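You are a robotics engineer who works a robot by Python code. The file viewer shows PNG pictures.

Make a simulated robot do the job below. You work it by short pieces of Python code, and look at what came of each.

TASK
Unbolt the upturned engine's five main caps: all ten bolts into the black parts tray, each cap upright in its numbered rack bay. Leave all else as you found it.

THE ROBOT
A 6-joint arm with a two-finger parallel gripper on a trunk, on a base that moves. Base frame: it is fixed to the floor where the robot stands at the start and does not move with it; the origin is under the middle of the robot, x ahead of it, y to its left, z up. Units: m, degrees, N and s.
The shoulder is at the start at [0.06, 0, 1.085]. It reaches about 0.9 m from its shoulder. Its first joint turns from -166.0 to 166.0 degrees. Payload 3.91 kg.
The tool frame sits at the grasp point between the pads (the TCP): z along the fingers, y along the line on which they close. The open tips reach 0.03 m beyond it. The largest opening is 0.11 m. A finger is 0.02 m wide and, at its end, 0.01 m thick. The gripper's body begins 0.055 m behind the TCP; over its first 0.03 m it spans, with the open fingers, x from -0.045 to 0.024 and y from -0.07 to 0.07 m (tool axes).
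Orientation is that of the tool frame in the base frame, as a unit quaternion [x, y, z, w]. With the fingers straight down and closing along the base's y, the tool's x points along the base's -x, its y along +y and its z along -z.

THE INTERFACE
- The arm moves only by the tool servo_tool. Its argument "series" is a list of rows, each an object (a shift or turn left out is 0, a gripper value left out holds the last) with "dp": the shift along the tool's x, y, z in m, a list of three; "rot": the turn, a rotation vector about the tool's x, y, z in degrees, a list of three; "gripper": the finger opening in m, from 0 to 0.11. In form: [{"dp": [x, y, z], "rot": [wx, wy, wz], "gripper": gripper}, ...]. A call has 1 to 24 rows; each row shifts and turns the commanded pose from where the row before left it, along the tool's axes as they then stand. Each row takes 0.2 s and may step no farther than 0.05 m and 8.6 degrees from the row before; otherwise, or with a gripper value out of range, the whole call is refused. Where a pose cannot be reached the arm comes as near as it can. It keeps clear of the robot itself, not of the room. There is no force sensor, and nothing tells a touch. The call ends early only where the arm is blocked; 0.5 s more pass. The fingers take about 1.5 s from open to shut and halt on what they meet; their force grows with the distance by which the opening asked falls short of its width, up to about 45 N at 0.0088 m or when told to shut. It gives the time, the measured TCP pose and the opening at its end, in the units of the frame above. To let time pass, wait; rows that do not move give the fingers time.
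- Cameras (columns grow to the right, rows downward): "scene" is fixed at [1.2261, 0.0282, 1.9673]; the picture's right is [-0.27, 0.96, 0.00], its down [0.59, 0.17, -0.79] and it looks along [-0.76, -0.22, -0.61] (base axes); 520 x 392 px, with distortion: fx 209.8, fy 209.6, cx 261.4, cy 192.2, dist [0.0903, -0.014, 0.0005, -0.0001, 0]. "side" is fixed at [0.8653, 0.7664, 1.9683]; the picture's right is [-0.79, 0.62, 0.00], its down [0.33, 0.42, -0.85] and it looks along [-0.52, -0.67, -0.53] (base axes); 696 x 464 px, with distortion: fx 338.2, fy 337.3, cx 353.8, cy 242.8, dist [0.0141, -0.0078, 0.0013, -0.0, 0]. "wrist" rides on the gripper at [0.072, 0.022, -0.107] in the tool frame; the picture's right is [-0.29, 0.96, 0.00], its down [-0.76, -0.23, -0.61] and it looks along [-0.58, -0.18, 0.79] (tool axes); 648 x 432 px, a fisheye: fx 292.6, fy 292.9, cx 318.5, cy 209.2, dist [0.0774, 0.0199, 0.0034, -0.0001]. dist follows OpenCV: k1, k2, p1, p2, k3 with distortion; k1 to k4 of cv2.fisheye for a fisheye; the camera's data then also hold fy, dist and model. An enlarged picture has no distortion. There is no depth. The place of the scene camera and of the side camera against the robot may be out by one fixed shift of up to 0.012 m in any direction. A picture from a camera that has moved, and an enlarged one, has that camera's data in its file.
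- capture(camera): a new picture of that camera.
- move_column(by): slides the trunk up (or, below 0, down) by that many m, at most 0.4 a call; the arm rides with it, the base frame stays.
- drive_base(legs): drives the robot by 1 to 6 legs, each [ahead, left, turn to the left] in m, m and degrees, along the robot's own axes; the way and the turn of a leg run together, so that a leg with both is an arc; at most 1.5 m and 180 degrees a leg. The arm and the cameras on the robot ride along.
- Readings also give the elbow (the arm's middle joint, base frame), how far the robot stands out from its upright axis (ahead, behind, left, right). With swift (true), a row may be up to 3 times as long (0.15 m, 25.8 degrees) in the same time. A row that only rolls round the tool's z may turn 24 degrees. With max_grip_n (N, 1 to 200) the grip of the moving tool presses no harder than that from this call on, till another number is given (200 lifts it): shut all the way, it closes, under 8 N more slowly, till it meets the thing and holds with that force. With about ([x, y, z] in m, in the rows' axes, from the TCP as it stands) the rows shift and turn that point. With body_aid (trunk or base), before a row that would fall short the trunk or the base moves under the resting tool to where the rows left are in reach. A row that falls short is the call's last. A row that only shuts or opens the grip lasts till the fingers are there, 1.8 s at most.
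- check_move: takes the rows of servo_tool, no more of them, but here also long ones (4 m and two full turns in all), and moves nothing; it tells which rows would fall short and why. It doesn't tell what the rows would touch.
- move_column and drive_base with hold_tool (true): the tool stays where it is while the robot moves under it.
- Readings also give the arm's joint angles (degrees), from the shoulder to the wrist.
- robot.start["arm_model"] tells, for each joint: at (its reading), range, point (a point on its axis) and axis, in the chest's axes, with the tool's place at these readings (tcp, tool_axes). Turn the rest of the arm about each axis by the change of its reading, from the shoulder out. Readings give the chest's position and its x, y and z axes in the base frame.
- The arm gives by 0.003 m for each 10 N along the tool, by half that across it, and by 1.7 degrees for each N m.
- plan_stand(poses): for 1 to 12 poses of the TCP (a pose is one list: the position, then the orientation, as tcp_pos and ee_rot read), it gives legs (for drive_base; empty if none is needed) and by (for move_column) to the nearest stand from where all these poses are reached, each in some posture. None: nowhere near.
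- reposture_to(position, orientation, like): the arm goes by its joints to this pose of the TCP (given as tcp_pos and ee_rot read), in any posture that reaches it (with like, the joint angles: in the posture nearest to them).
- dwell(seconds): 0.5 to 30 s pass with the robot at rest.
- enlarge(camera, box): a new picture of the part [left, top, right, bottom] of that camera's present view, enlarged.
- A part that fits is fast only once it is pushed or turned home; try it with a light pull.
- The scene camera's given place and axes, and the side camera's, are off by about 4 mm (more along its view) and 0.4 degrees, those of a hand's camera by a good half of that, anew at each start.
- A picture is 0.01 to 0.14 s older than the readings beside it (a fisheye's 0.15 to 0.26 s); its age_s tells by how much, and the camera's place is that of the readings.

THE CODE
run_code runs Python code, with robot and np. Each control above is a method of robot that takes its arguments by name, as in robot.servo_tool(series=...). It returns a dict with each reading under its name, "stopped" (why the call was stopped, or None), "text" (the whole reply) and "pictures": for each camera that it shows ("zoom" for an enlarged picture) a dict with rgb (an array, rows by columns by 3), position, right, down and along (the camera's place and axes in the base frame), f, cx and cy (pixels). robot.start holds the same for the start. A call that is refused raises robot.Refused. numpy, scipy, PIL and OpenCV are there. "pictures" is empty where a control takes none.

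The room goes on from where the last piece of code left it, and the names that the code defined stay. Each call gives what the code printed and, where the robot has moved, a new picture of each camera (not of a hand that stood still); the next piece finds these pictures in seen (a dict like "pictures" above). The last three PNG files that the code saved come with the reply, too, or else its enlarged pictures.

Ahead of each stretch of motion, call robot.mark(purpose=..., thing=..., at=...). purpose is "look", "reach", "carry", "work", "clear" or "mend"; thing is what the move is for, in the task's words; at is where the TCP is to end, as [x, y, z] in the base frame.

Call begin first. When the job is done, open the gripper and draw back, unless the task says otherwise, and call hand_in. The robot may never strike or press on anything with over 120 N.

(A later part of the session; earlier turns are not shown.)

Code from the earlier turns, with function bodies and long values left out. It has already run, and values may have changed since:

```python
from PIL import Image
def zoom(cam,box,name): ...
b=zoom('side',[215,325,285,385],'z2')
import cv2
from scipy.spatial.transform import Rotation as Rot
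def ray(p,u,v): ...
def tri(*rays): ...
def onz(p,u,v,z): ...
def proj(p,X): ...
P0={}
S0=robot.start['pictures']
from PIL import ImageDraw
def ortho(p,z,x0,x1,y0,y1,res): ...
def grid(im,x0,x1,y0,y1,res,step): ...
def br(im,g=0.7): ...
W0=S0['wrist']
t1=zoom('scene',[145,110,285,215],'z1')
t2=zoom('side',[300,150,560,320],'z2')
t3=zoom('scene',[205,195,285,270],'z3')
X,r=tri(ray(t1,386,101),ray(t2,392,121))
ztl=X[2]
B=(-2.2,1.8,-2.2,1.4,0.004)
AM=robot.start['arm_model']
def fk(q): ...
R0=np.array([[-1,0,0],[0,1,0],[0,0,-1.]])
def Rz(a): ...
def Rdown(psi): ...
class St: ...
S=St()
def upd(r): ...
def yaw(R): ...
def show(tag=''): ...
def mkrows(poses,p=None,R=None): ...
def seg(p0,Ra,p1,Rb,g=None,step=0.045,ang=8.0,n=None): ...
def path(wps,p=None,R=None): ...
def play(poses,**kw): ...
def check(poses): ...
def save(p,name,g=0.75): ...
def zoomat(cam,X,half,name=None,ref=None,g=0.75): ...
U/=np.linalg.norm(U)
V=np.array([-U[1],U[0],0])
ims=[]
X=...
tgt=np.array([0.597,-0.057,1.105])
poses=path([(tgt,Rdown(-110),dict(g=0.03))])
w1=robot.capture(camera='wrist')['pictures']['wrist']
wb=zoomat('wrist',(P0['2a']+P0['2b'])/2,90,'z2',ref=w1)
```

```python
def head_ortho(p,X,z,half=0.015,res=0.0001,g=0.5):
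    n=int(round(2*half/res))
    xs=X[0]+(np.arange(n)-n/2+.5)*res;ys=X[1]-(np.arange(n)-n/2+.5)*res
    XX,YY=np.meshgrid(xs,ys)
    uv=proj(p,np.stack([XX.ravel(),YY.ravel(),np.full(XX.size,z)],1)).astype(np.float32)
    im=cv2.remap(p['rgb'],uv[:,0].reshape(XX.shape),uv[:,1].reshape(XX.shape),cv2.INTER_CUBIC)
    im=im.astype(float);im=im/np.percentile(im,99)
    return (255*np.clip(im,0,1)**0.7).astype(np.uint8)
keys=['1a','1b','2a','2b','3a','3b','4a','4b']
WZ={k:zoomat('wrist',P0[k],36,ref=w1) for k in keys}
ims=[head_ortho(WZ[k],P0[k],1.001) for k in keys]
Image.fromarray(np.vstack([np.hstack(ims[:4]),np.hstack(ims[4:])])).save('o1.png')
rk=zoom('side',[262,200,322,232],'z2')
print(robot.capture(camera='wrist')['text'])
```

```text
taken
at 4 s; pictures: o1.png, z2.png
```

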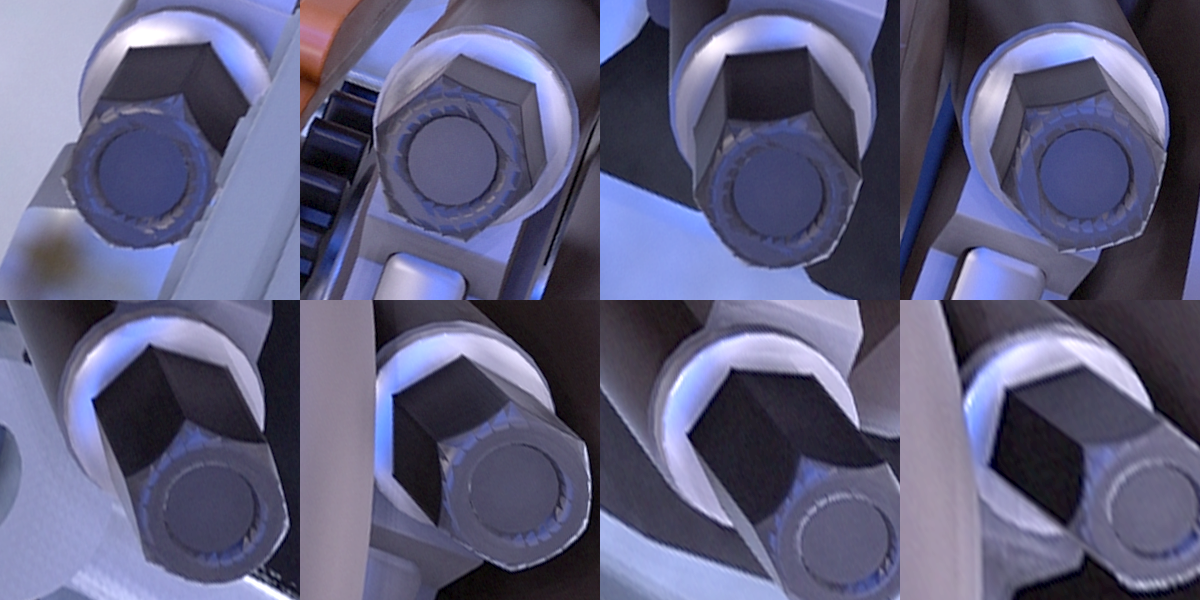

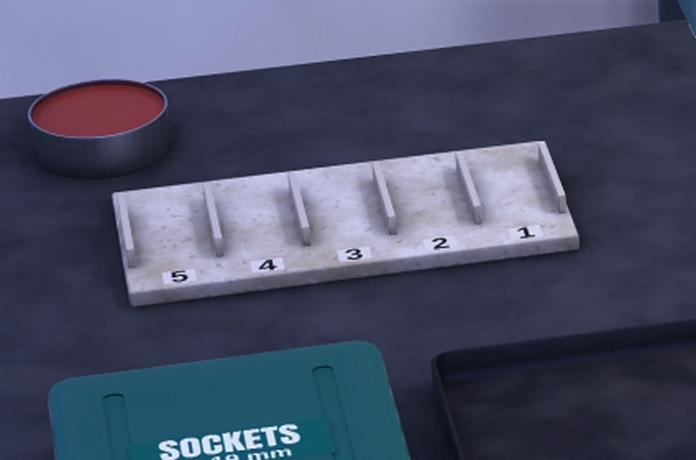

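```python
from scipy.ndimage import gaussian_filter,map_coordinates
from scipy.optimize import minimize,least_squares
def gray(p,s=1.2):
    g=p['rgb'].astype(float).mean(2)
    return gaussian_filter(np.log(g+12),s)
def samp(G,p,X):
    uv=proj(p,X);return map_coordinates(G,[uv[:,1],uv[:,0]],order=1,mode='nearest')
AF=0.014;HH=0.0100;RREC=0.00425
def hex_score(G,p,x,y,zb,th,d=0.0004):
    # base edges of the flats facing the camera; th = normal of a flat (deg)
    c=np.array([x,y,zb]);tc=np.array(p['position'])-c;tc[2]=0;tc/=np.linalg.norm(tc)
    s=np.linspace(-.0035,.0035,15);tot=0;W=0
    for k in range(6):
        a=np.radians(th+60*k);n=np.array([np.cos(a),np.sin(a),0]);t=np.array([-n[1],n[0],0])
        w=np.clip((n@tc-0.1)*3,0,1)
        if w<=0: continue
        E=c+n*AF/2+s[:,None]*t
        tot+=w*np.mean(np.tanh(1.5*(samp(G,p,E+n*d)-samp(G,p,E-n*d))));W+=w
    return tot/W
def ring_score(G,p,x,y,z,r=RREC,d=0.0003):
    a=np.linspace(0,2*np.pi,48,endpoint=False);n=np.stack([np.cos(a),np.sin(a),0*a],1);c=np.array([x,y,z])
    return np.mean(np.tanh(5*np.abs(samp(G,p,c+n*(r+d))-samp(G,p,c+n*(r-d)))))
def fit_ring(p,X,z,rng=0.004,r=RREC):
    G=gray(p);best=[]
    g=np.arange(-rng,rng+1e-9,0.0003)
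    a=np.linspace(0,2*np.pi,40,endpoint=False);n=np.stack([np.cos(a),np.sin(a),0*a],1)
    C=np.array([[X[0]+dx,X[1]+dy,z] for dx in g for dy in g])
    o=samp(G,p,(C[:,None]+n*(r+.0003)).reshape(-1,3));i=samp(G,p,(C[:,None]+n*(r-.0003)).reshape(-1,3))
    i2=samp(G,p,(C[:,None]+n*(r-.0010)).reshape(-1,3))
    sc=np.tanh(5*np.abs(o-i)).reshape(len(C),-1).mean(1)-2*np.tanh(5*i2.reshape(len(C),-1).std(1))*0.5
    c=C[np.argmax(sc)]
    res=minimize(lambda v:-ring_score(G,p,c[0]+v[0]*1e-3,c[1]+v[1]*1e-3,z,r+v[2]*1e-3),[0,0,0],method='Nelder-Mead',options=dict(initial_simplex=[[0,0,0],[.2,0,0],[0,.2,0],[0,0,.1]],xatol=.01,fatol=1e-4))
    return np.array([c[0]+res.x[0]*1e-3,c[1]+res.x[1]*1e-3,z]),r+res.x[2]*1e-3,-res.fun
def fit_hex(p,X,zb):
    G=gray(p);out=[]
    for th in range(0,60,10):
        res=minimize(lambda v:-hex_score(G,p,X[0]+v[0]*1e-3,X[1]+v[1]*1e-3,zb,v[2]*10)+0.02*(v[0]**2+v[1]**2),[0,0,th/10],method='Nelder-Mead',options=dict(initial_simplex=[[0,0,th/10],[.5,0,th/10],[0,.5,th/10],[0,0,th/10+.5]],xatol=.02,fatol=1e-4))
        out.append((res.fun,res.x))
    f,v=min(out,key=lambda t:t[0])
    return np.array([X[0]+v[0]*1e-3,X[1]+v[1]*1e-3,zb]),(v[2]*10)%60,-f
def draw_head(p,c,zt,cb,th):
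    I=Image.fromarray(br(p['rgb'],0.55));D=ImageDraw.Draw(I)
    a=np.radians(th+30+60*np.arange(7));H=cb+np.stack([np.cos(a),np.sin(a),0*a],1)*AF/np.sqrt(3)
    D.line([tuple(x) for x in proj(p,H)],fill=(255,255,0))
    a=np.linspace(0,2*np.pi,40);D.line([tuple(x) for x in proj(p,c+np.stack([np.cos(a),np.sin(a),0*a],1)*RREC)],fill=(0,255,0))
    u,v=proj(p,(c+cb)/2)[0];s=0.016*p['f']/((c-p['position'])@p['along'])
    return np.array(I.crop((int(u-s),int(v-s),int(u+s),int(v+s))).resize((300,300)))
ZT=1.009;F1={};ims=[]
for k in keys:
    c,r,sc=fit_ring(WZ[k],P0[k],ZT,0.006)
    cb,th,s2=fit_hex(WZ[k],c,ZT-HH)
    F1[k]=(c,th);print(k,c,'r %.5f sc %.2f'%(r,sc),(c-P0[k])[:2]*1e3,'hex',(cb-c)[:2]*1e3,'th %.1f sc %.2f'%(th,s2))
    ims.append(draw_head(WZ[k],c,ZT,cb,th))
Image.fromarray(np.vstack([np.hstack(ims[:4]),np.hstack(ims[4:])])).save('o1.png')
```

```text
1a [ 0.5747 -0.1236  1.009 ] r 0.00447 sc 0.56 [2.0635 2.1639] hex [-0.2543  0.2161] th 34.6 sc 0.94
1b [ 0.599  -0.0545  1.009 ] r 0.00413 sc 0.97 [1.8536 1.2083] hex [ 0.1858 -0.0934] th 9.9 sc 0.78
2a [ 0.6508 -0.1506  1.009 ] r 0.00415 sc 0.58 [2.3638 1.8697] hex [ 0.0948 -0.1986] th 35.9 sc 0.86
2b [ 0.6753 -0.0823  1.009 ] r 0.00443 sc 0.75 [2.0976 0.4825] hex [0.1453 0.4972] th 42.7 sc 0.81
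3a [ 0.7278 -0.1786  1.009 ] r 0.00449 sc 0.59 [2.9731 0.9242] hex [-0.2602  0.1398] th 17.0 sc 0.89
3b [ 0.752  -0.1098  1.009 ] r 0.00437 sc 0.57 [2.1473 0.1047] hex [0.1901 0.3747] th 58.5 sc 0.93
4a [ 0.8048 -0.2065  1.009 ] r 0.00457 sc 0.50 [ 3.4873 -1.3842] hex [-0.2952  0.3409] th 26.9 sc 0.87
4b [ 0.8283 -0.141   1.009 ] r 0.00431 sc 0.46 [ 2.4094 -4.5263] hex [0.6066 3.5531] th 48.6 sc 0.47
at 4 s; pictures: o1.png
```

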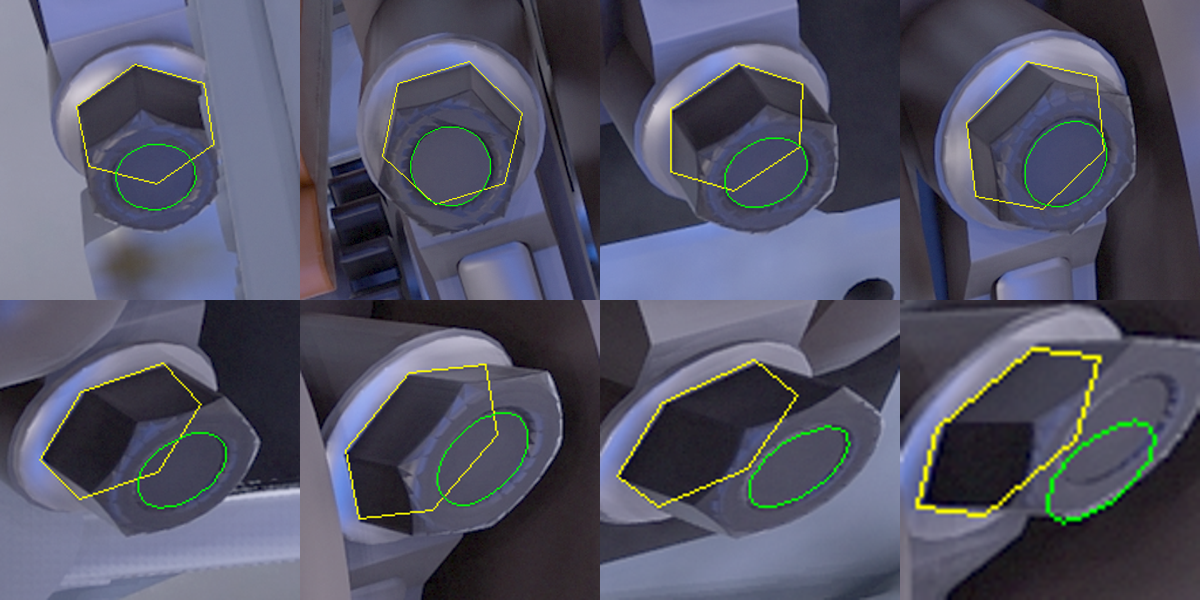

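```python
def tool2base(P): return S.p+np.atleast_2d(P)@S.R.T
pf=zoomat('wrist',tool2base([0,0,0.018])[0],55,ref=w1)
I=Image.fromarray(br(pf['rgb'],0.7));D=ImageDraw.Draw(I)
for sg in (1,-1):
    y=sg*S.gap/2
    L=tool2base([[.01,y,0],[.01,y,.03],[-.01,y,.03],[-.01,y,0],[-.01,y,.03],[-.01,y+sg*.01,.03],[.01,y+sg*.01,.03],[.01,y,.03]])
    D.line([tuple(x) for x in proj(pf,L)],fill=(255,255,0))
D.line([tuple(x) for x in proj(pf,tool2base([[0,0,0],[0,0,.1]]))],fill=(0,255,0))
I.save('o1.png')
print(S.R.T@(w1['position']-S.p), S.R.T@w1['right'],S.R.T@w1['down'],S.R.T@w1['along'])
hz=zoomat('side',S.p+[0,0,0.02],36,'z2')
hz2=zoomat('scene',S.p+[0,0,0.02],26,'z3')
```

```text
[ 0.0705  0.0222 -0.107 ] [-0.2894  0.9573 -0.0027] [-0.7596 -0.2314 -0.608 ] [-0.5827 -0.1739  0.7939]
at 4 s; pictures: o1.png, z2.png, z3.png
```

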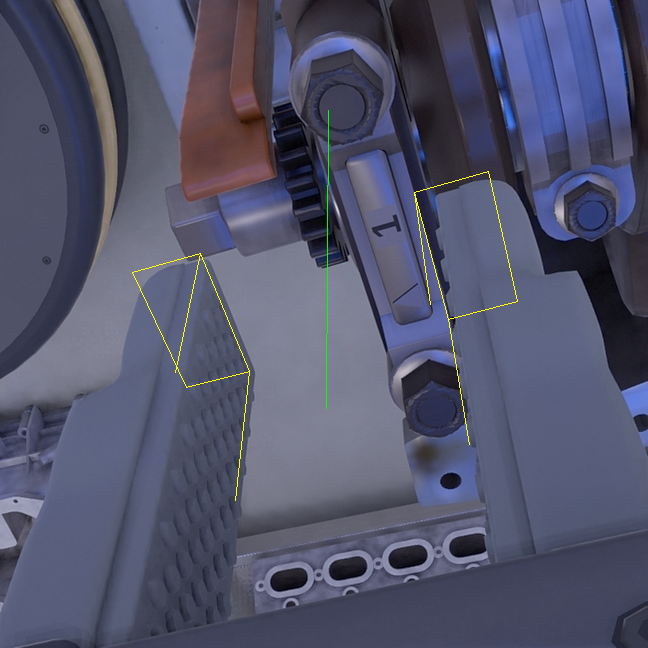

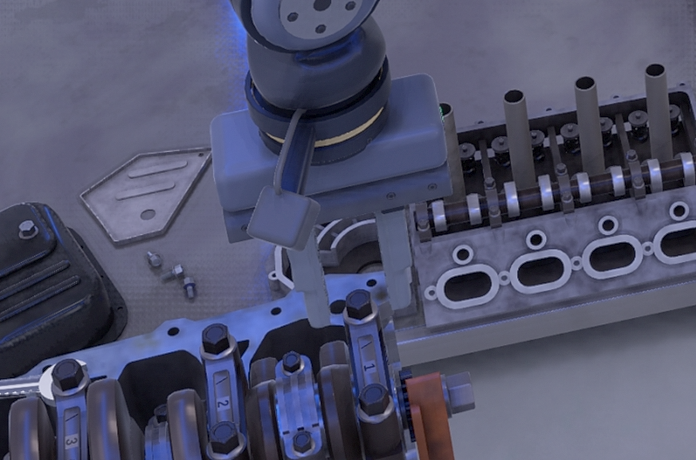

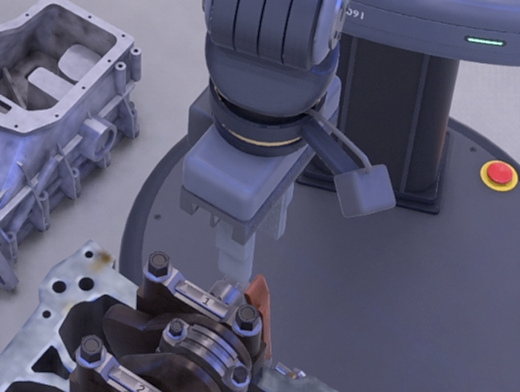

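```python
CAMP=np.array([0.072,0.022,-0.107])
_R=Rot.from_quat(robot.start['ee_rot']).as_matrix()
CAMR=_R.T@np.stack([W0['right'],W0['down'],W0['along']],1);CAMP=_R.T@(W0['position']-np.array(robot.start['tcp_pos']));print(CAMP,CAMR.T)
def toolpose(w):
    R=np.stack([w['right'],w['down'],w['along']],1)@np.linalg.inv(CAMR);R=Rot.from_matrix(R).as_matrix()
    return w['position']-R@CAMP,R
def wcap():
    w=robot.capture(camera='wrist')['pictures']['wrist'];S.p,S.R=toolpose(w);S.w=w;return w
def sync(): S.cp=S.p.copy();S.cR=S.R.copy()
wcap();show();sync()
c=F1['1b'][0]
play(path([([c[0],c[1],1.055],Rdown(-140),dict(g=0.024))]));show()
w2=wcap();show()
WZ2={k:zoomat('wrist',F1[k][0],45,ref=w2) for k in ['1a','1b','2a','2b','3b']}
ims=[]
for k,p in WZ2.items():
    c,r,sc=fit_ring(p,F1[k][0],ZT,0.004);cb,th,s2=fit_hex(p,c,ZT-HH)
    X,res=tri(ray(p,*proj(p,c)[0]),ray(WZ[k],*proj(WZ[k],F1[k][0])[0]))
    print(k,c,'r %.5f sc %.2f'%(r,sc),(c-F1[k][0])[:2]*1e3,'hex',(cb-c)[:2]*1e3,'th %.1f sc %.2f'%(th,s2),'tri',X,res)
    ims.append(draw_head(p,c,ZT,cb,th))
Image.fromarray(np.hstack(ims)).save('o1.png')
```

```text
[ 0.0721  0.022  -0.1071] [[-0.2909  0.9568  0.    ]
 [-0.7591 -0.2308 -0.6086]
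 [-0.5823 -0.177   0.7934]]
 t 3.9 p [ 0.5959 -0.0558  1.1067] yaw -110.0 z [ 0.0054 -0.0015 -1.    ] gap 0.0302 q [  5.9  39.4   0.   57.9   0.   82.4 104.2] base [-0.0011  0.      0.    ] stop None | cmd-meas mm [ 1.1 -1.2 -1.7] deg [0.1 0.3 0. ]
 t 5.2 p [ 0.6003 -0.0541  1.0544] yaw -140.2 z [-0.0038 -0.0014 -1.    ] gap 0.0243 q [  5.8  42.7   0.   61.6  -0.1  75.9 134.4] base [-0.0011  0.      0.    ] stop None | cmd-meas mm [-1.3 -0.4  0.6] deg [ 0.1 -0.2  0.2]
 t 5.2 p [ 0.6005 -0.0544  1.0546] yaw -140.2 z [-0.0036 -0.0026 -1.    ] gap 0.0243 q [  5.8  42.7   0.   61.6  -0.1  75.9 134.4] base [-0.0011  0.      0.    ] stop None | cmd-meas mm [-1.5 -0.1  0.4] deg [ 0.1 -0.2  0.2]
Traceback (most recent call last):
  File "code17", line 14, in <module>
    WZ2={k:zoomat('wrist',F1[k][0],45,ref=w2) for k in ['1a','1b','2a','2b','3b']}
           ~~~~~~^^^^^^^^^^^^^^^^^^^^^^^^^^^^
  File "code12", line 54, in zoomat
    p=robot.enlarge(camera=cam,box=box)['pictures']['zoom']
      ~~~~~~~~~~~~~^^^^^^^^^^^^^^^^^^^^
Refused: -6 is not a number from 0 to 432
at 5 s; pictures: scene, wrist, side, 068_zoom.png, 069_zoom.png, 070_zoom.png
```

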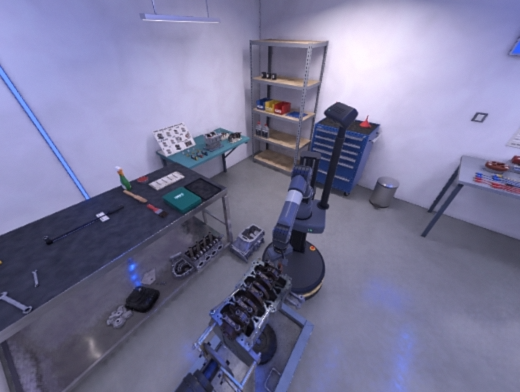

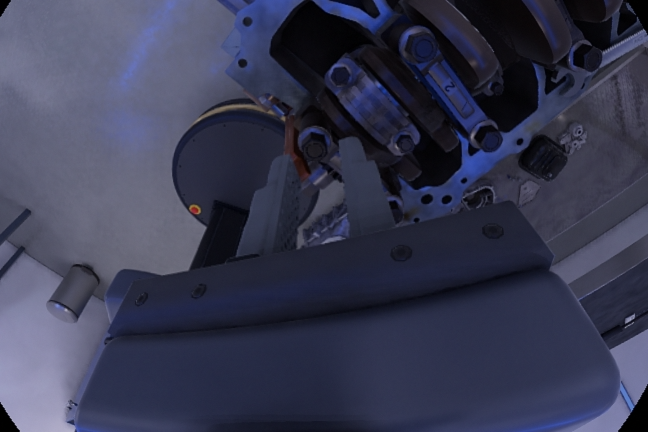

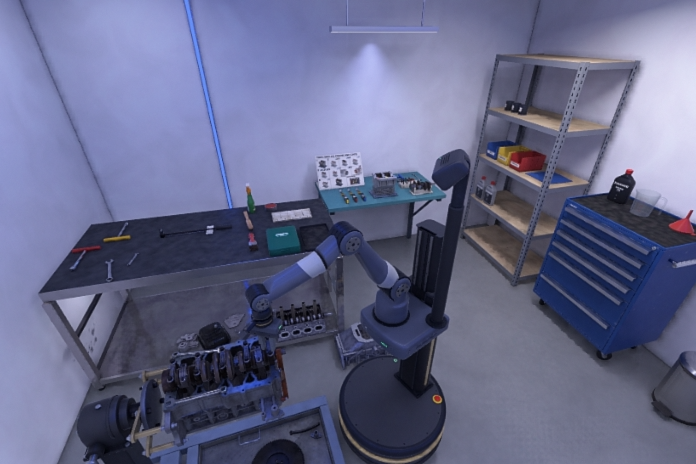

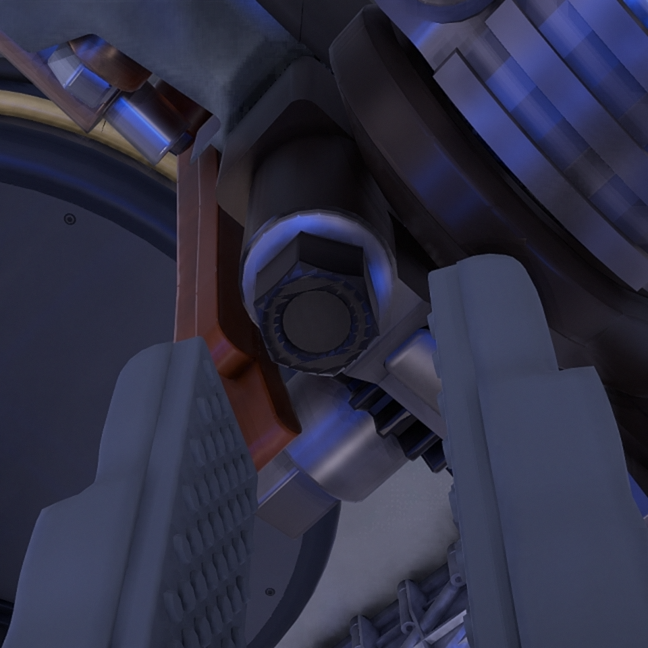

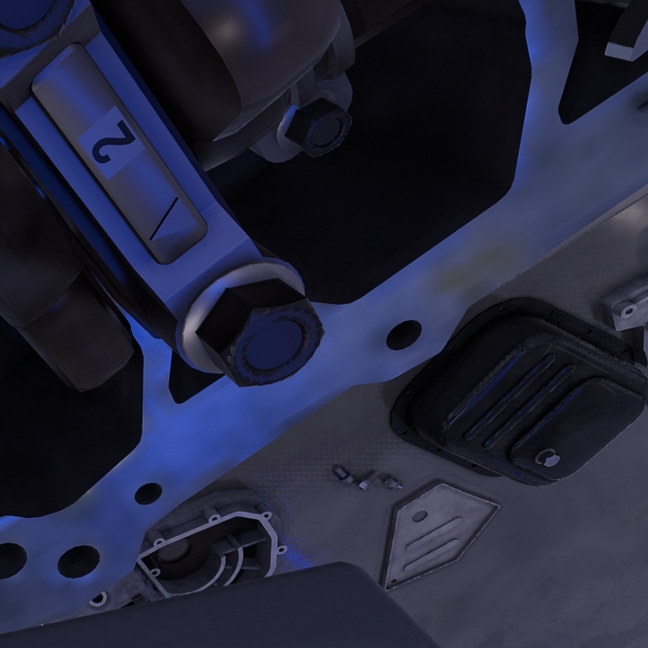

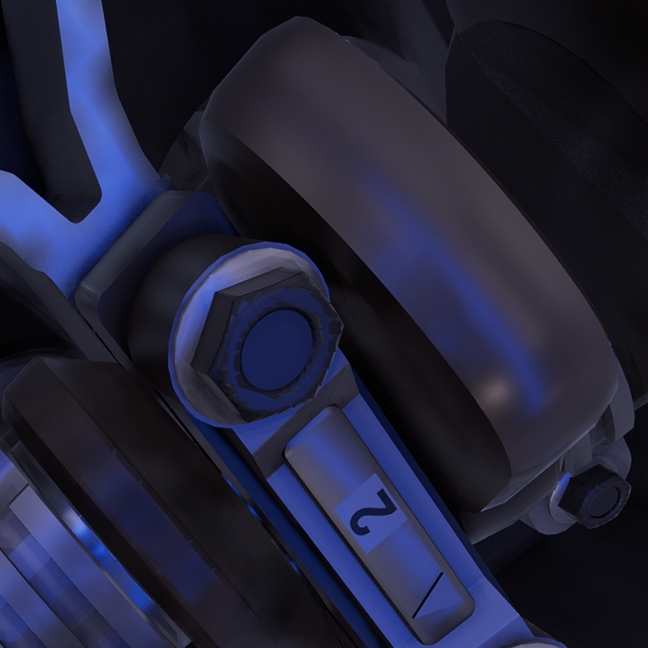

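```python
def zoomat(cam,X,half,name=None,ref=None,g=0.75):
    ref=ref or (robot.capture(camera=cam)['pictures'][cam])
    u,v=proj(ref,X)[0];H,W=ref['rgb'].shape[:2]
    hw=half*W/H if cam!='wrist' else half
    u=np.clip(u,hw,W-hw);v=np.clip(v,half,H-half)
    p=robot.enlarge(camera=cam,box=[int(u-hw),int(v-half),int(u+hw),int(v+half)])['pictures']['zoom']
    if name: save(p,name,g)
    return p
WZ2={k:zoomat('wrist',F1[k][0],45,ref=w2) for k in ['1b','2a','2b','3a']}
ims=[];F2={}
for k,p in WZ2.items():
    c,r,sc=fit_ring(p,F1[k][0],ZT,0.004);cb,th,s2=fit_hex(p,c,ZT-HH);F2[k]=(c,th)
    X,res=tri(ray(p,*proj(p,c)[0]),ray(WZ[k],*proj(WZ[k],F1[k][0])[0]))
    print(k,c,'r %.5f sc %.2f'%(r,sc),(c-F1[k][0])[:2]*1e3,'hex',(cb-c)[:2]*1e3,'th %.1f sc %.2f'%(th,s2),'tri',X,res)
    ims.append(draw_head(p,c,ZT,cb,th))
Image.fromarray(np.hstack(ims)).save('o1.png')
for n in range(3): print(toolpose(robot.capture(camera='wrist')['pictures']['wrist'])[0])
```

```text
1b [ 0.6    -0.0525  1.009 ] r 0.00406 sc 0.94 [1.0656 1.9943] hex [-0.0277  0.0923] th 7.7 sc 0.77 tri [ 0.5994 -0.0536  1.0088] [0.0011 0.0011]
2a [ 0.6509 -0.1487  1.009 ] r 0.00416 sc 0.82 [0.1294 1.93  ] hex [-0.201  -0.1316] th 36.2 sc 0.86 tri [ 0.6507 -0.1517  1.0064] [0.0007 0.0007]
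2b [ 0.6758 -0.0802  1.009 ] r 0.00410 sc 0.97 [0.5304 2.0912] hex [ 0.5515 -0.2199] th 42.9 sc 0.67 tri [ 0.6754 -0.0806  1.0107] [0.001 0.001]
3a [ 0.7274 -0.1772  1.009 ] r 0.00450 sc 0.41 [-0.4392  1.3757] hex [-0.1522  0.1916] th 14.2 sc 0.84 tri [ 0.7302 -0.184   1.0026] [0.0004 0.0004]
[ 0.6005 -0.0544  1.0546]
[ 0.6005 -0.0544  1.0546]
[ 0.6005 -0.0544  1.0546]
at 5 s; pictures: o1.png
```

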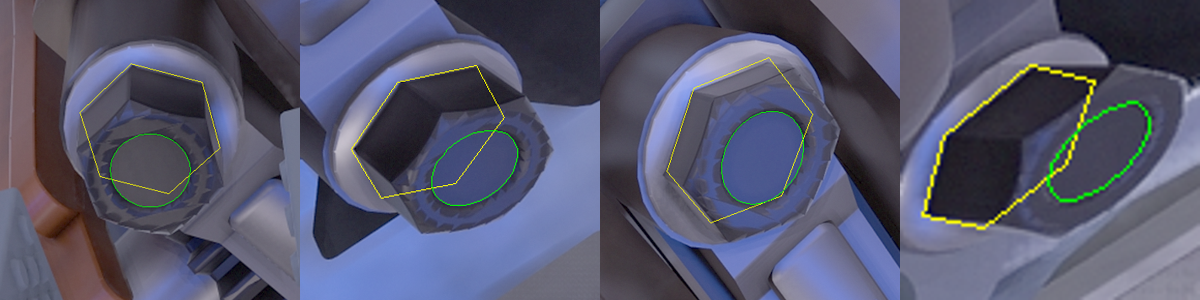

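```python
def in_tool(p):
    q=dict(p);q['position']=CAMP.copy();q['right'],q['down'],q['along']=CAMR[:,0],CAMR[:,1],CAMR[:,2];return q
pf=in_tool(zoomat('wrist',tool2base([0,0,0.02])[0],45,ref=w2))
I=Image.fromarray(br(pf['rgb'],0.55)).resize((1296,1296),Image.BICUBIC);D=ImageDraw.Draw(I)
for sg in (1,-1):
    y=sg*S.gap/2
    L=np.array([[.01,y,0],[.01,y,.03],[-.01,y,.03],[-.01,y,0],[-.01,y,.03],[-.01,y+sg*.01,.03],[.01,y+sg*.01,.03],[.01,y,.03]])
    D.line([tuple(x*2+.5) for x in proj(pf,L)],fill=(255,255,0))
D.line([tuple(x*2+.5) for x in proj(pf,[[0,0,0],[0,0,.0455]])],fill=(0,255,0))
I.save('o1.png')
print(S.R.T@(F2['1b'][0]-S.p))
```

```text
[ 0.0011 -0.0017  0.0456]
at 5 s; pictures: o1.png
```

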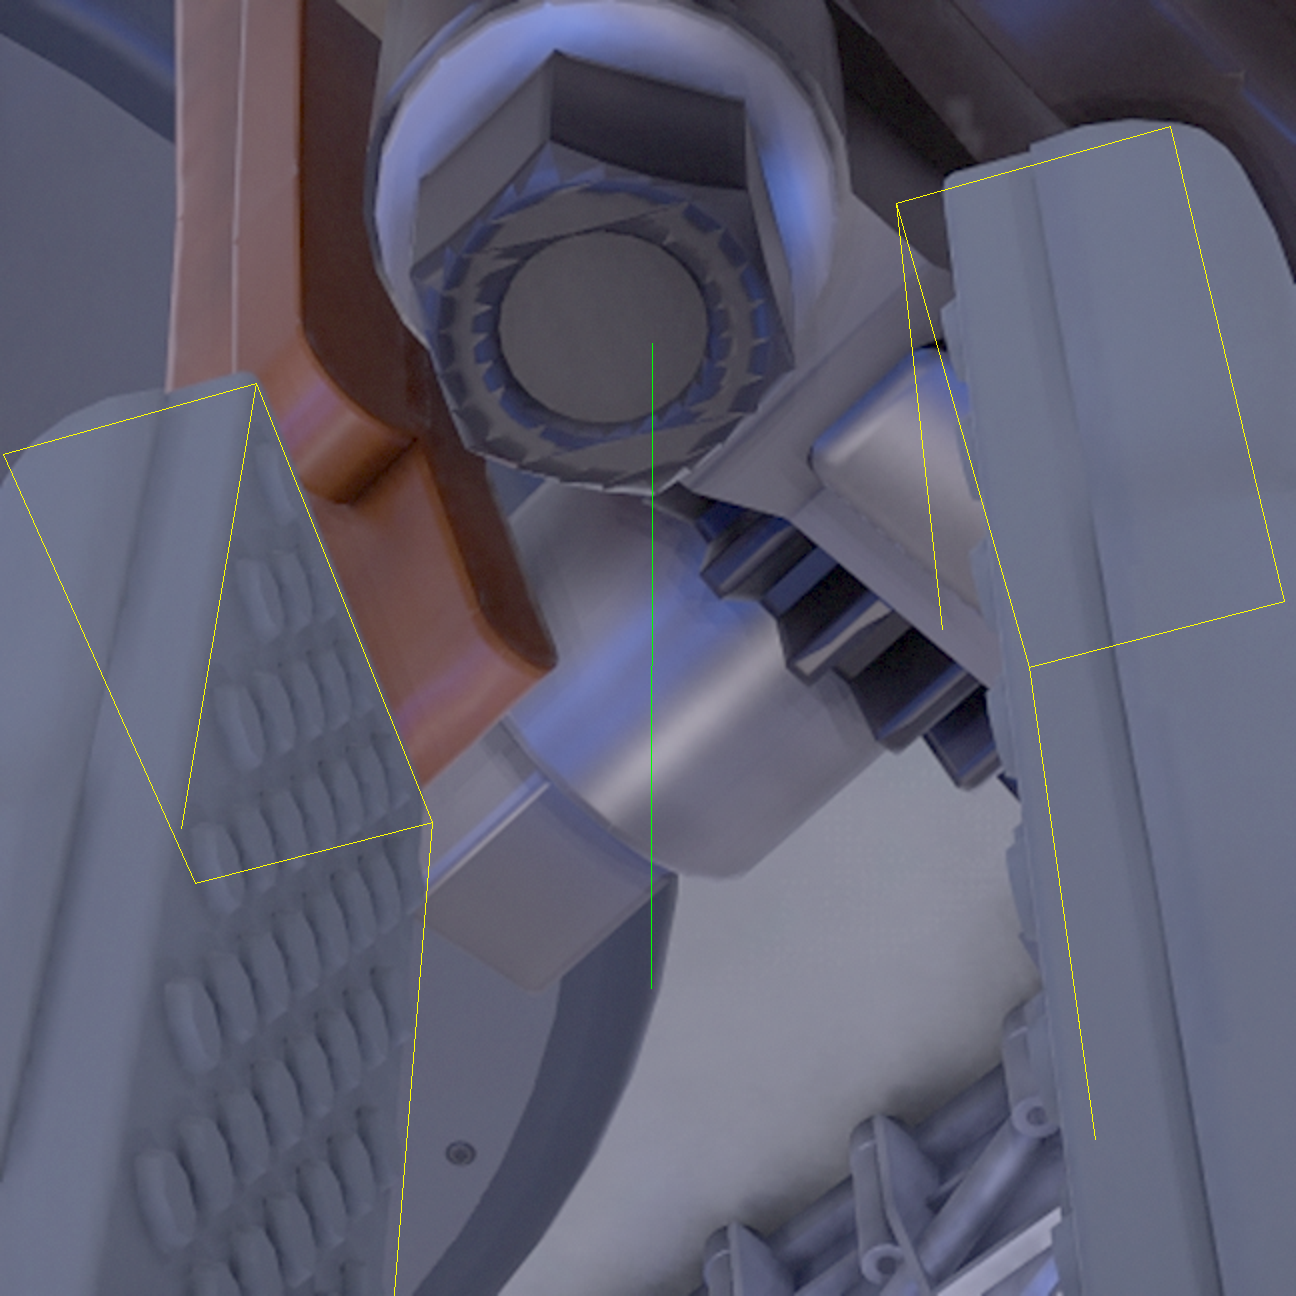

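```python
DCAM=np.array([0.0,-0.0009,0.0])
def fix(p):
    q=dict(p);t,R=toolpose(p);q['position']=p['position']+R@DCAM;return q
sync()
d=np.array([0.0011,-0.0026,0.0456-0.03+0.0075])
tg=S.p+S.R@d
play(path([(tg,Rdown(-141),dict(n=3))]));show()
w3=wcap();show()
def meas(X,z,name=None,rng=0.004):
    w=wcap();p=fix(zoomat('wrist',X,40,ref=w))
    c,r,sc=fit_ring(p,X,z,rng);cb,th,s2=fit_hex(p,c,z-HH)
    t=S.R.T@(c-S.p)
    print('bolt',c,'r %.5f sc %.2f'%(r,sc),'hexoff',np.round((cb-c)[:2]*1e3,2),'th %.1f sc %.2f'%(th,s2),'in tool mm',np.round(t*1e3,2))
    if name: save(p,name,0.55)
    return c,th,p
c,th,p=meas(F2['1b'][0],ZT,'z1')
_=zoomat('side',S.p-[0,0,0.025],15,'z2',g=0.6)
_=zoomat('scene',S.p-[0,0,0.025],15,'z3',g=0.6)
```

```text
t 6.1 p [ 0.5994 -0.0543  1.0453] yaw -140.6 z [ 0.0198 -0.0078 -0.9998] gap 0.0247 q [  5.6  42.7   0.   63.7  -0.3  72.4 135.2] base [-0.0011  0.      0.    ] stop None | cmd-meas mm [  0.2   2.5 -13.8] deg [ 0.4  1.1 -0.4]
 t 6.1 p [ 0.598  -0.0546  1.0453] yaw -140.7 z [ 0.0213 -0.0068 -0.9997] gap 0.0247 q [  5.6  42.7   0.   63.7  -0.3  72.4 135.2] base [-0.0011  0.      0.    ] stop None | cmd-meas mm [  1.6   2.8 -13.8] deg [ 0.4  1.2 -0.3]
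bolt [ 0.5978 -0.0533  1.009 ] r 0.00402 sc 0.87 hexoff [-0.07  0.3 ] th 4.5 sc 0.73 in tool mm [ 0.27 -1.74 36.26]
at 6 s; pictures: scene, wrist, side, z1.png, z2.png, z3.png
```

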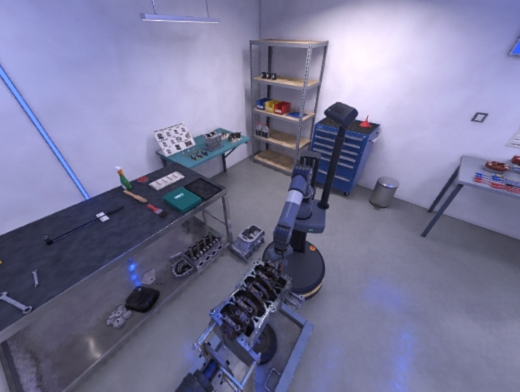

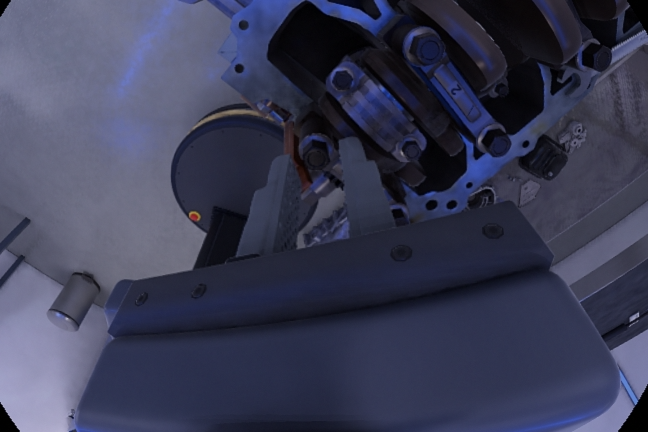

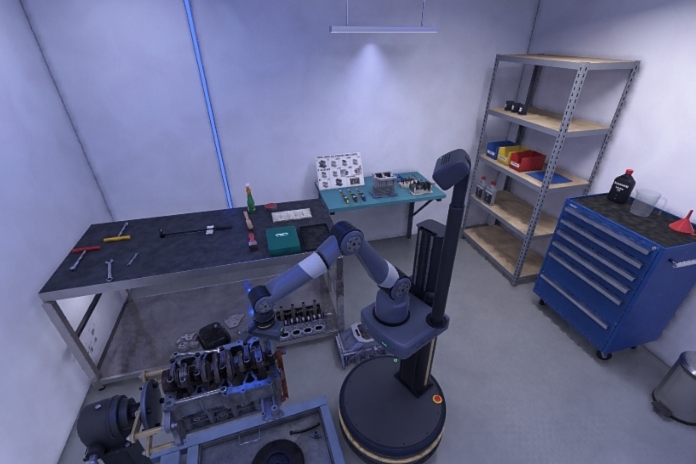

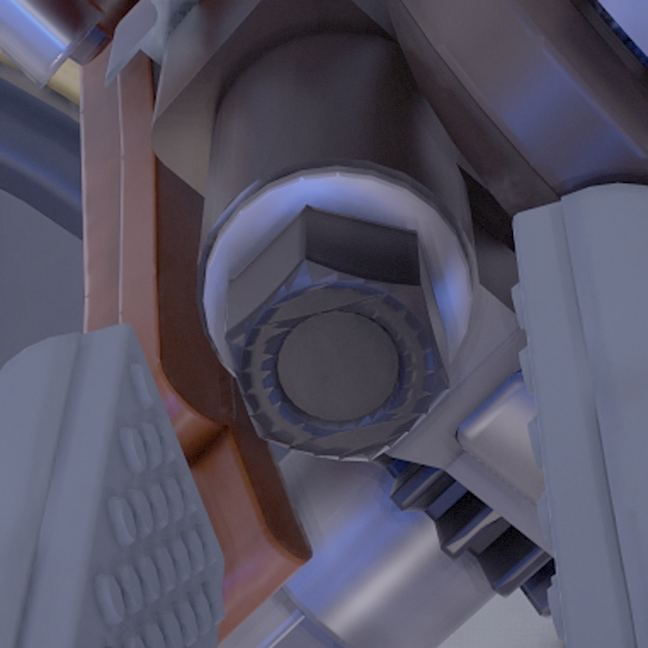

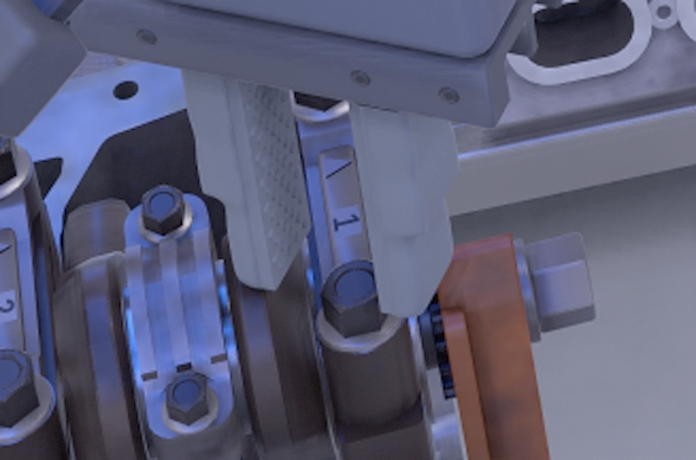

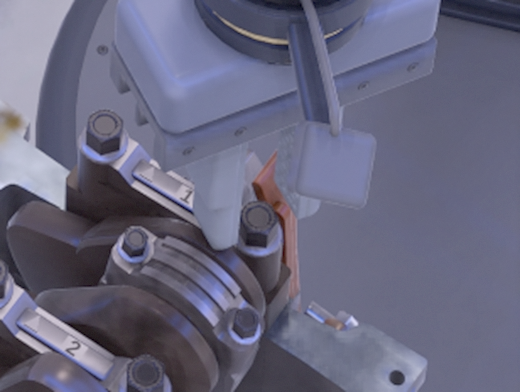

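```python
robot.mark(purpose='mend',thing='cap 1 bolt',at=[0.5996,-0.052,1.053])
print(S.cp)
play(path([([S.cp[0],S.cp[1],1.053],Rdown(-141),dict(n=2))]));show()
c,th,p=meas(F2['1b'][0],ZT,'z1');show()
w4=S.w
ww=fix(zoomat('wrist',[0.625,-0.08,1.0],85,'z2',ref=w4,g=0.55))
```

```text
[ 0.5996 -0.0518  1.0315]
 t 7.0 p [ 0.5979 -0.0511  1.0516] yaw -140.6 z [-0.0013  0.0038 -1.    ] gap 0.0247 q [  5.7  42.4   0.   62.7   0.2  75.  134.9] base [-0.0011  0.      0.    ] stop None | cmd-meas mm [ 1.7 -0.7  1.4] deg [-0.2 -0.1 -0.4]
bolt [ 0.5996 -0.0517  1.009 ] r 0.00434 sc 0.78 hexoff [0.2 0.1] th 6.8 sc 0.77 in tool mm [ 0.87  0.92 42.66]
 t 7.0 p [ 0.5984 -0.0517  1.0517] yaw -140.7 z [-0.0013  0.0025 -1.    ] gap 0.0247 q [  5.7  42.4   0.   62.7   0.2  75.  134.9] base [-0.0011  0.      0.    ] stop None | cmd-meas mm [ 1.1 -0.1  1.3] deg [-0.1 -0.1 -0.3]
at 7 s; pictures: scene, wrist, side, z1.png, z2.png
```

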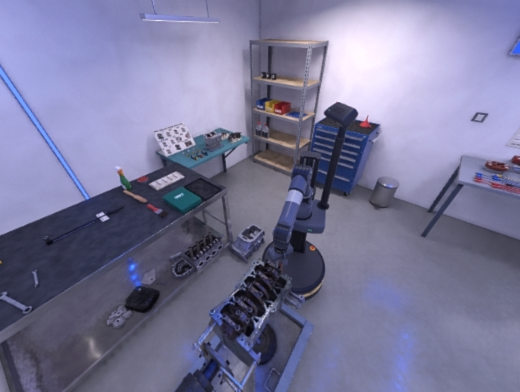

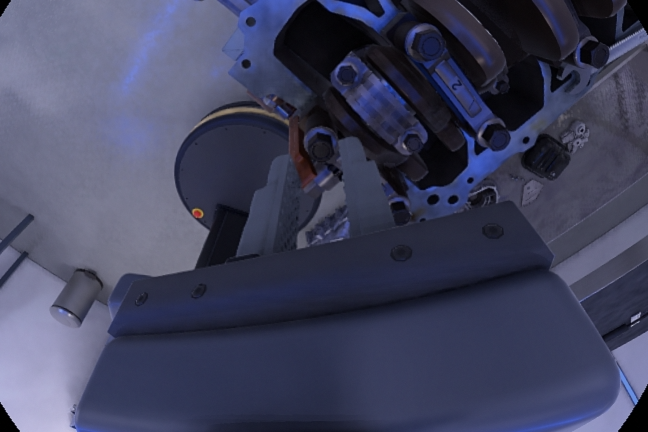

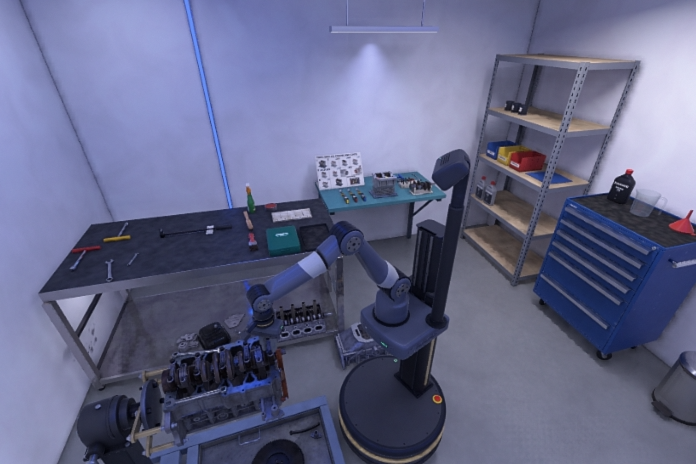

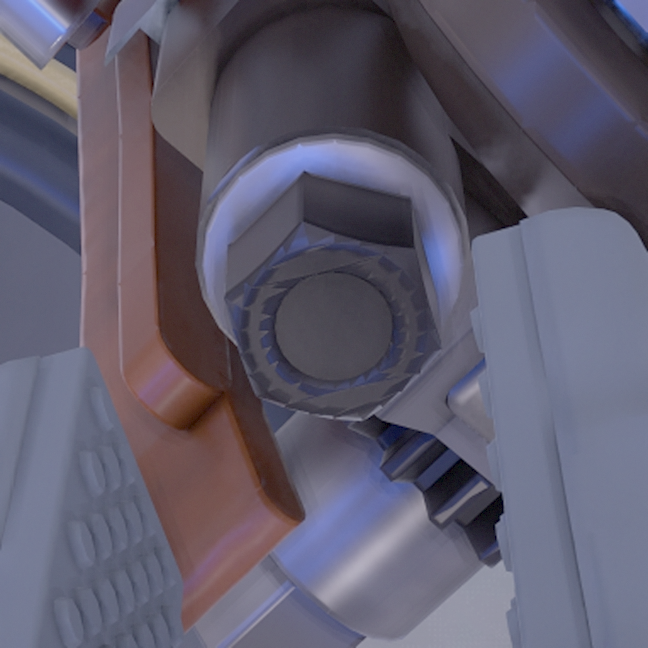

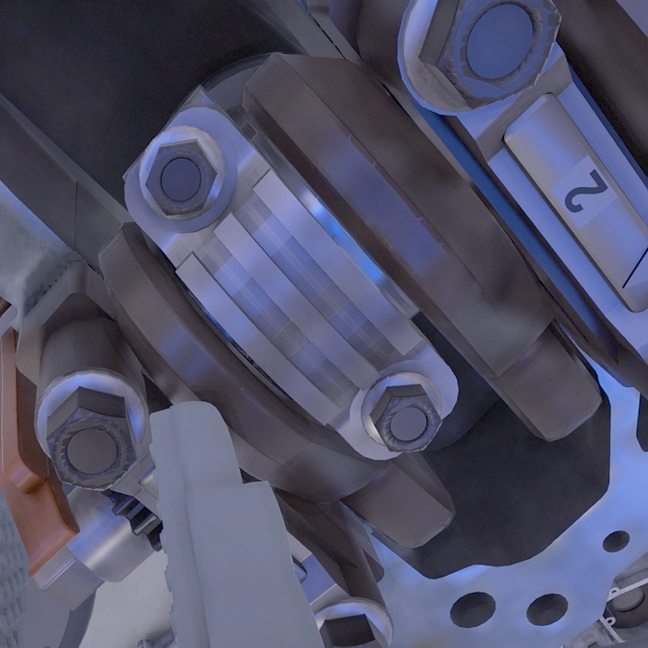

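```python
O=np.array([0.5998,-0.0522,0])-0.037*V
def eng(X): X=np.array(X)-O;return np.stack([X@U,X@V,X[...,2]],-1)
def base(u,v,z): return O+u*U+v*V+np.array([0,0,z])
wbf=fix(wb)
for n,(x1,x2) in {'rodnear':((146,253),(181,179)),'rodfar':((170,390),(405,423)),'2b':((265,271),(500,40))}.items():
    X,r=tri(ray(wbf,*x1),ray(ww,*x2));print(n,eng(X),r)
OFF=np.array([0.5998,-0.0522,1.009])-P0['1b'];print(OFF)
for n,(x1,x2) in {'rodfar':((b,403,163),(d,253,107)),'rodnear':((b,415,262),(d,325,157))}.items():
    pass
d_=zoom('scene',[240,255,300,305],'tmp')
for n,(x1,x2) in {'rodfar':((b,403,163),(d_,253,107)),'rodnear':((b,415,262),(d_,325,157))}.items():
    X,r=tri(ray(*x1),ray(*x2));print(n,eng(X+OFF),r)
def uplane(p,u,off=np.zeros(3),res=0.0003,vr=(-0.09,0.09),zr=(0.92,1.05)):
    vs=np.arange(vr[0],vr[1],res);zs=np.arange(zr[1],zr[0],-res);VV,ZZ=np.meshgrid(vs,zs)
    X=O+u*U+VV.reshape(-1,1)*V+ZZ.reshape(-1,1)*np.array([0,0,1.])-off
    uv=proj(p,X).astype(np.float32)
    im=br(cv2.remap(p['rgb'],uv[:,0].reshape(VV.shape),uv[:,1].reshape(VV.shape),cv2.INTER_CUBIC),0.5)
    I=Image.fromarray(im);D=ImageDraw.Draw(I)
    for z in np.arange(0.93,1.05,0.01):
        y=(zr[1]-z)/res;D.line([(0,y),(12,y)],fill=(255,255,0));D.text((14,y-5),'%.2f'%z)
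        for v in np.arange(-0.08,0.081,0.01): x=(v-vr[0])/res;D.ellipse([x-1,y-1,x+1,y+1],fill=(255,255,0) if abs(v)>1e-6 else (255,0,0))
    return np.array(I)
sc_all=zoom('scene',[215,255,300,345],'tmp')
Image.fromarray(np.vstack([np.hstack([uplane(sc_all,0.0265,OFF),uplane(sc_all,0.069,OFF)]),np.hstack([uplane(sc_all,0.189,OFF),uplane(sc_all,0.312,OFF)])])).save('o1.png')
Image.fromarray(np.vstack([np.hstack([uplane(wbf,0.093),uplane(wbf,0.136)]),np.hstack([uplane(wbf,0.174),uplane(ww,0.055)])])).save('o2.png')
```

```text
rodnear [0.0402 0.0554 1.0095] [0.0013 0.0013]
rodfar [0.0391 0.0006 1.0085] [0.0007 0.0007]
2b [0.0825 0.0328 0.9989] [0.0009 0.0009]
[0.0027 0.0035 0.0075]
rodfar [0.0404 0.0032 1.0167] [0.0015 0.0015]
rodnear [0.0405 0.0567 1.0104] [0.002 0.002]
at 7 s; pictures: tmp.png, o1.png, o2.png
```

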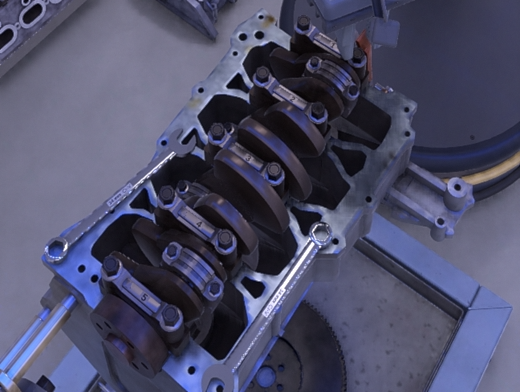

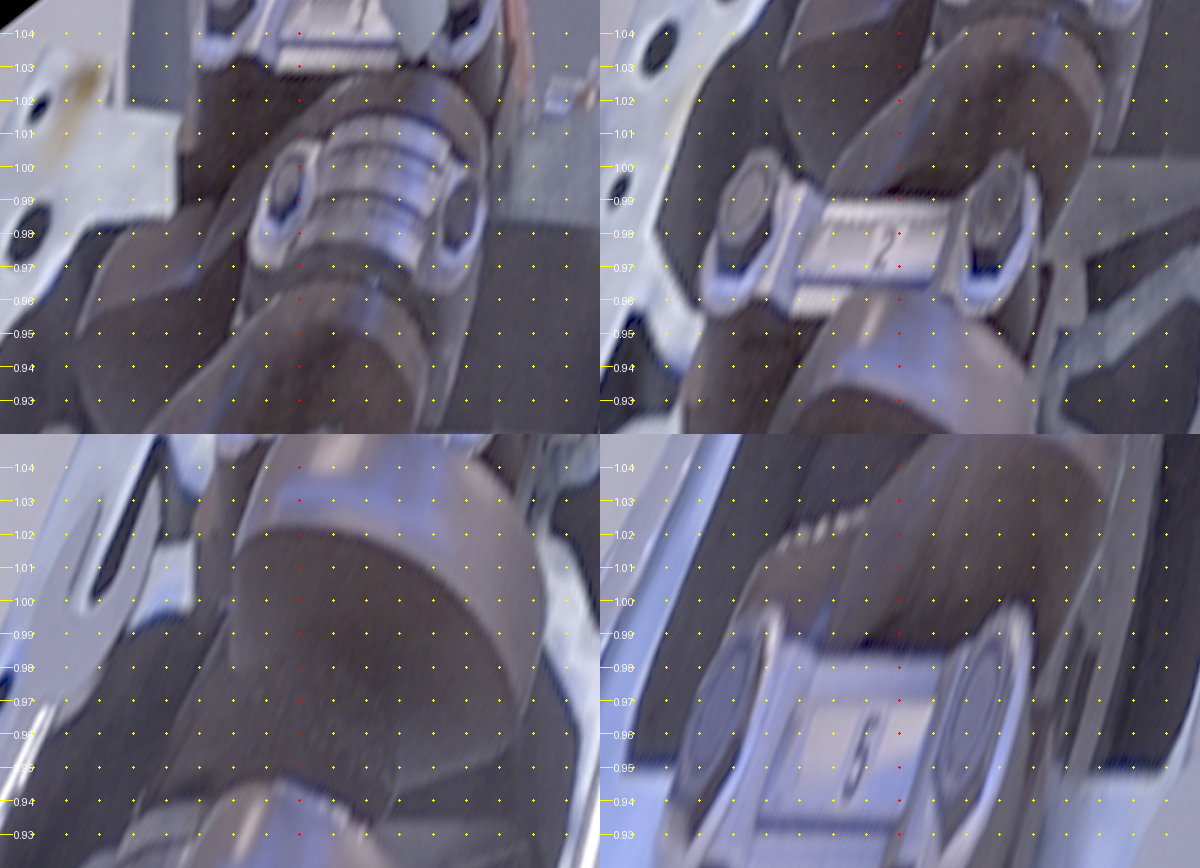

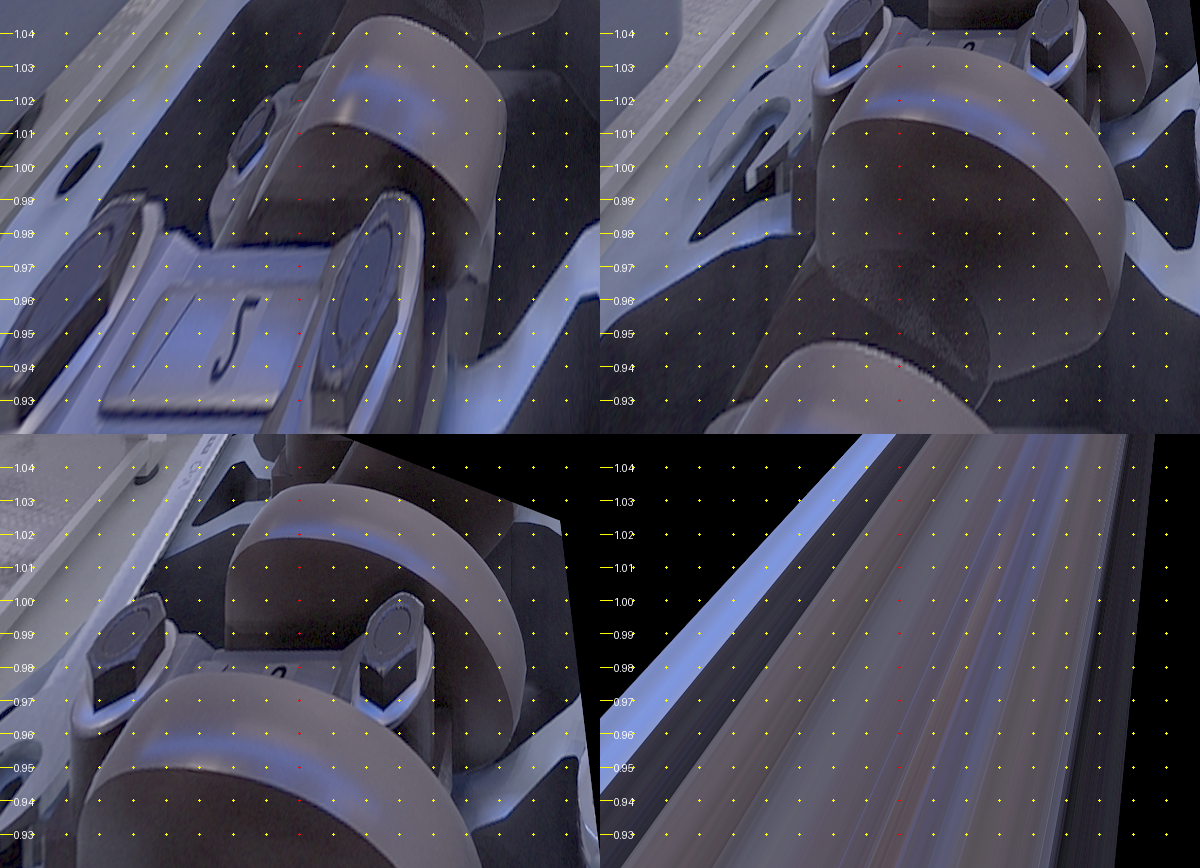

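```python
X1a=base(0,-0.037,ZT)
robot.mark(purpose='reach',thing='cap 1 bolt',at=[float(X1a[0]),float(X1a[1]),1.031])
mid=(S.cp+X1a)/2;mid[2]=1.066
play(path([(mid,Rdown(-158),dict(g=0.022)),([X1a[0],X1a[1],1.053],Rdown(-175))]));show()
c,th,p=meas(X1a,ZT,'z1');show();print(eng(c))
```

```text
t 8.5 p [ 0.574  -0.123   1.0532] yaw -175.2 z [-0.0003  0.006  -1.    ] gap 0.0221 q [ 13.6  40.6   0.   65.6   0.2  74.  161.4] base [-0.0011  0.      0.    ] stop None | cmd-meas mm [ 1.2  1.  -0.2] deg [-0.3 -0.   0.2]
bolt [ 0.5746 -0.1216  1.009 ] r 0.00409 sc 0.98 hexoff [0.02 0.4 ] th 31.3 sc 0.64 in tool mm [ 0.63 -0.56 44.41]
 t 8.5 p [ 0.574  -0.1224  1.0534] yaw -175.1 z [ 0.      0.0044 -1.    ] gap 0.0221 q [ 13.6  40.6   0.   65.6   0.2  74.  161.4] base [-0.0011  0.      0.    ] stop None | cmd-meas mm [ 1.2  0.5 -0.4] deg [-0.3  0.   0.1]
[-0.0007 -0.0369  1.009 ]
at 9 s; pictures: scene, wrist, side, z1.png
```

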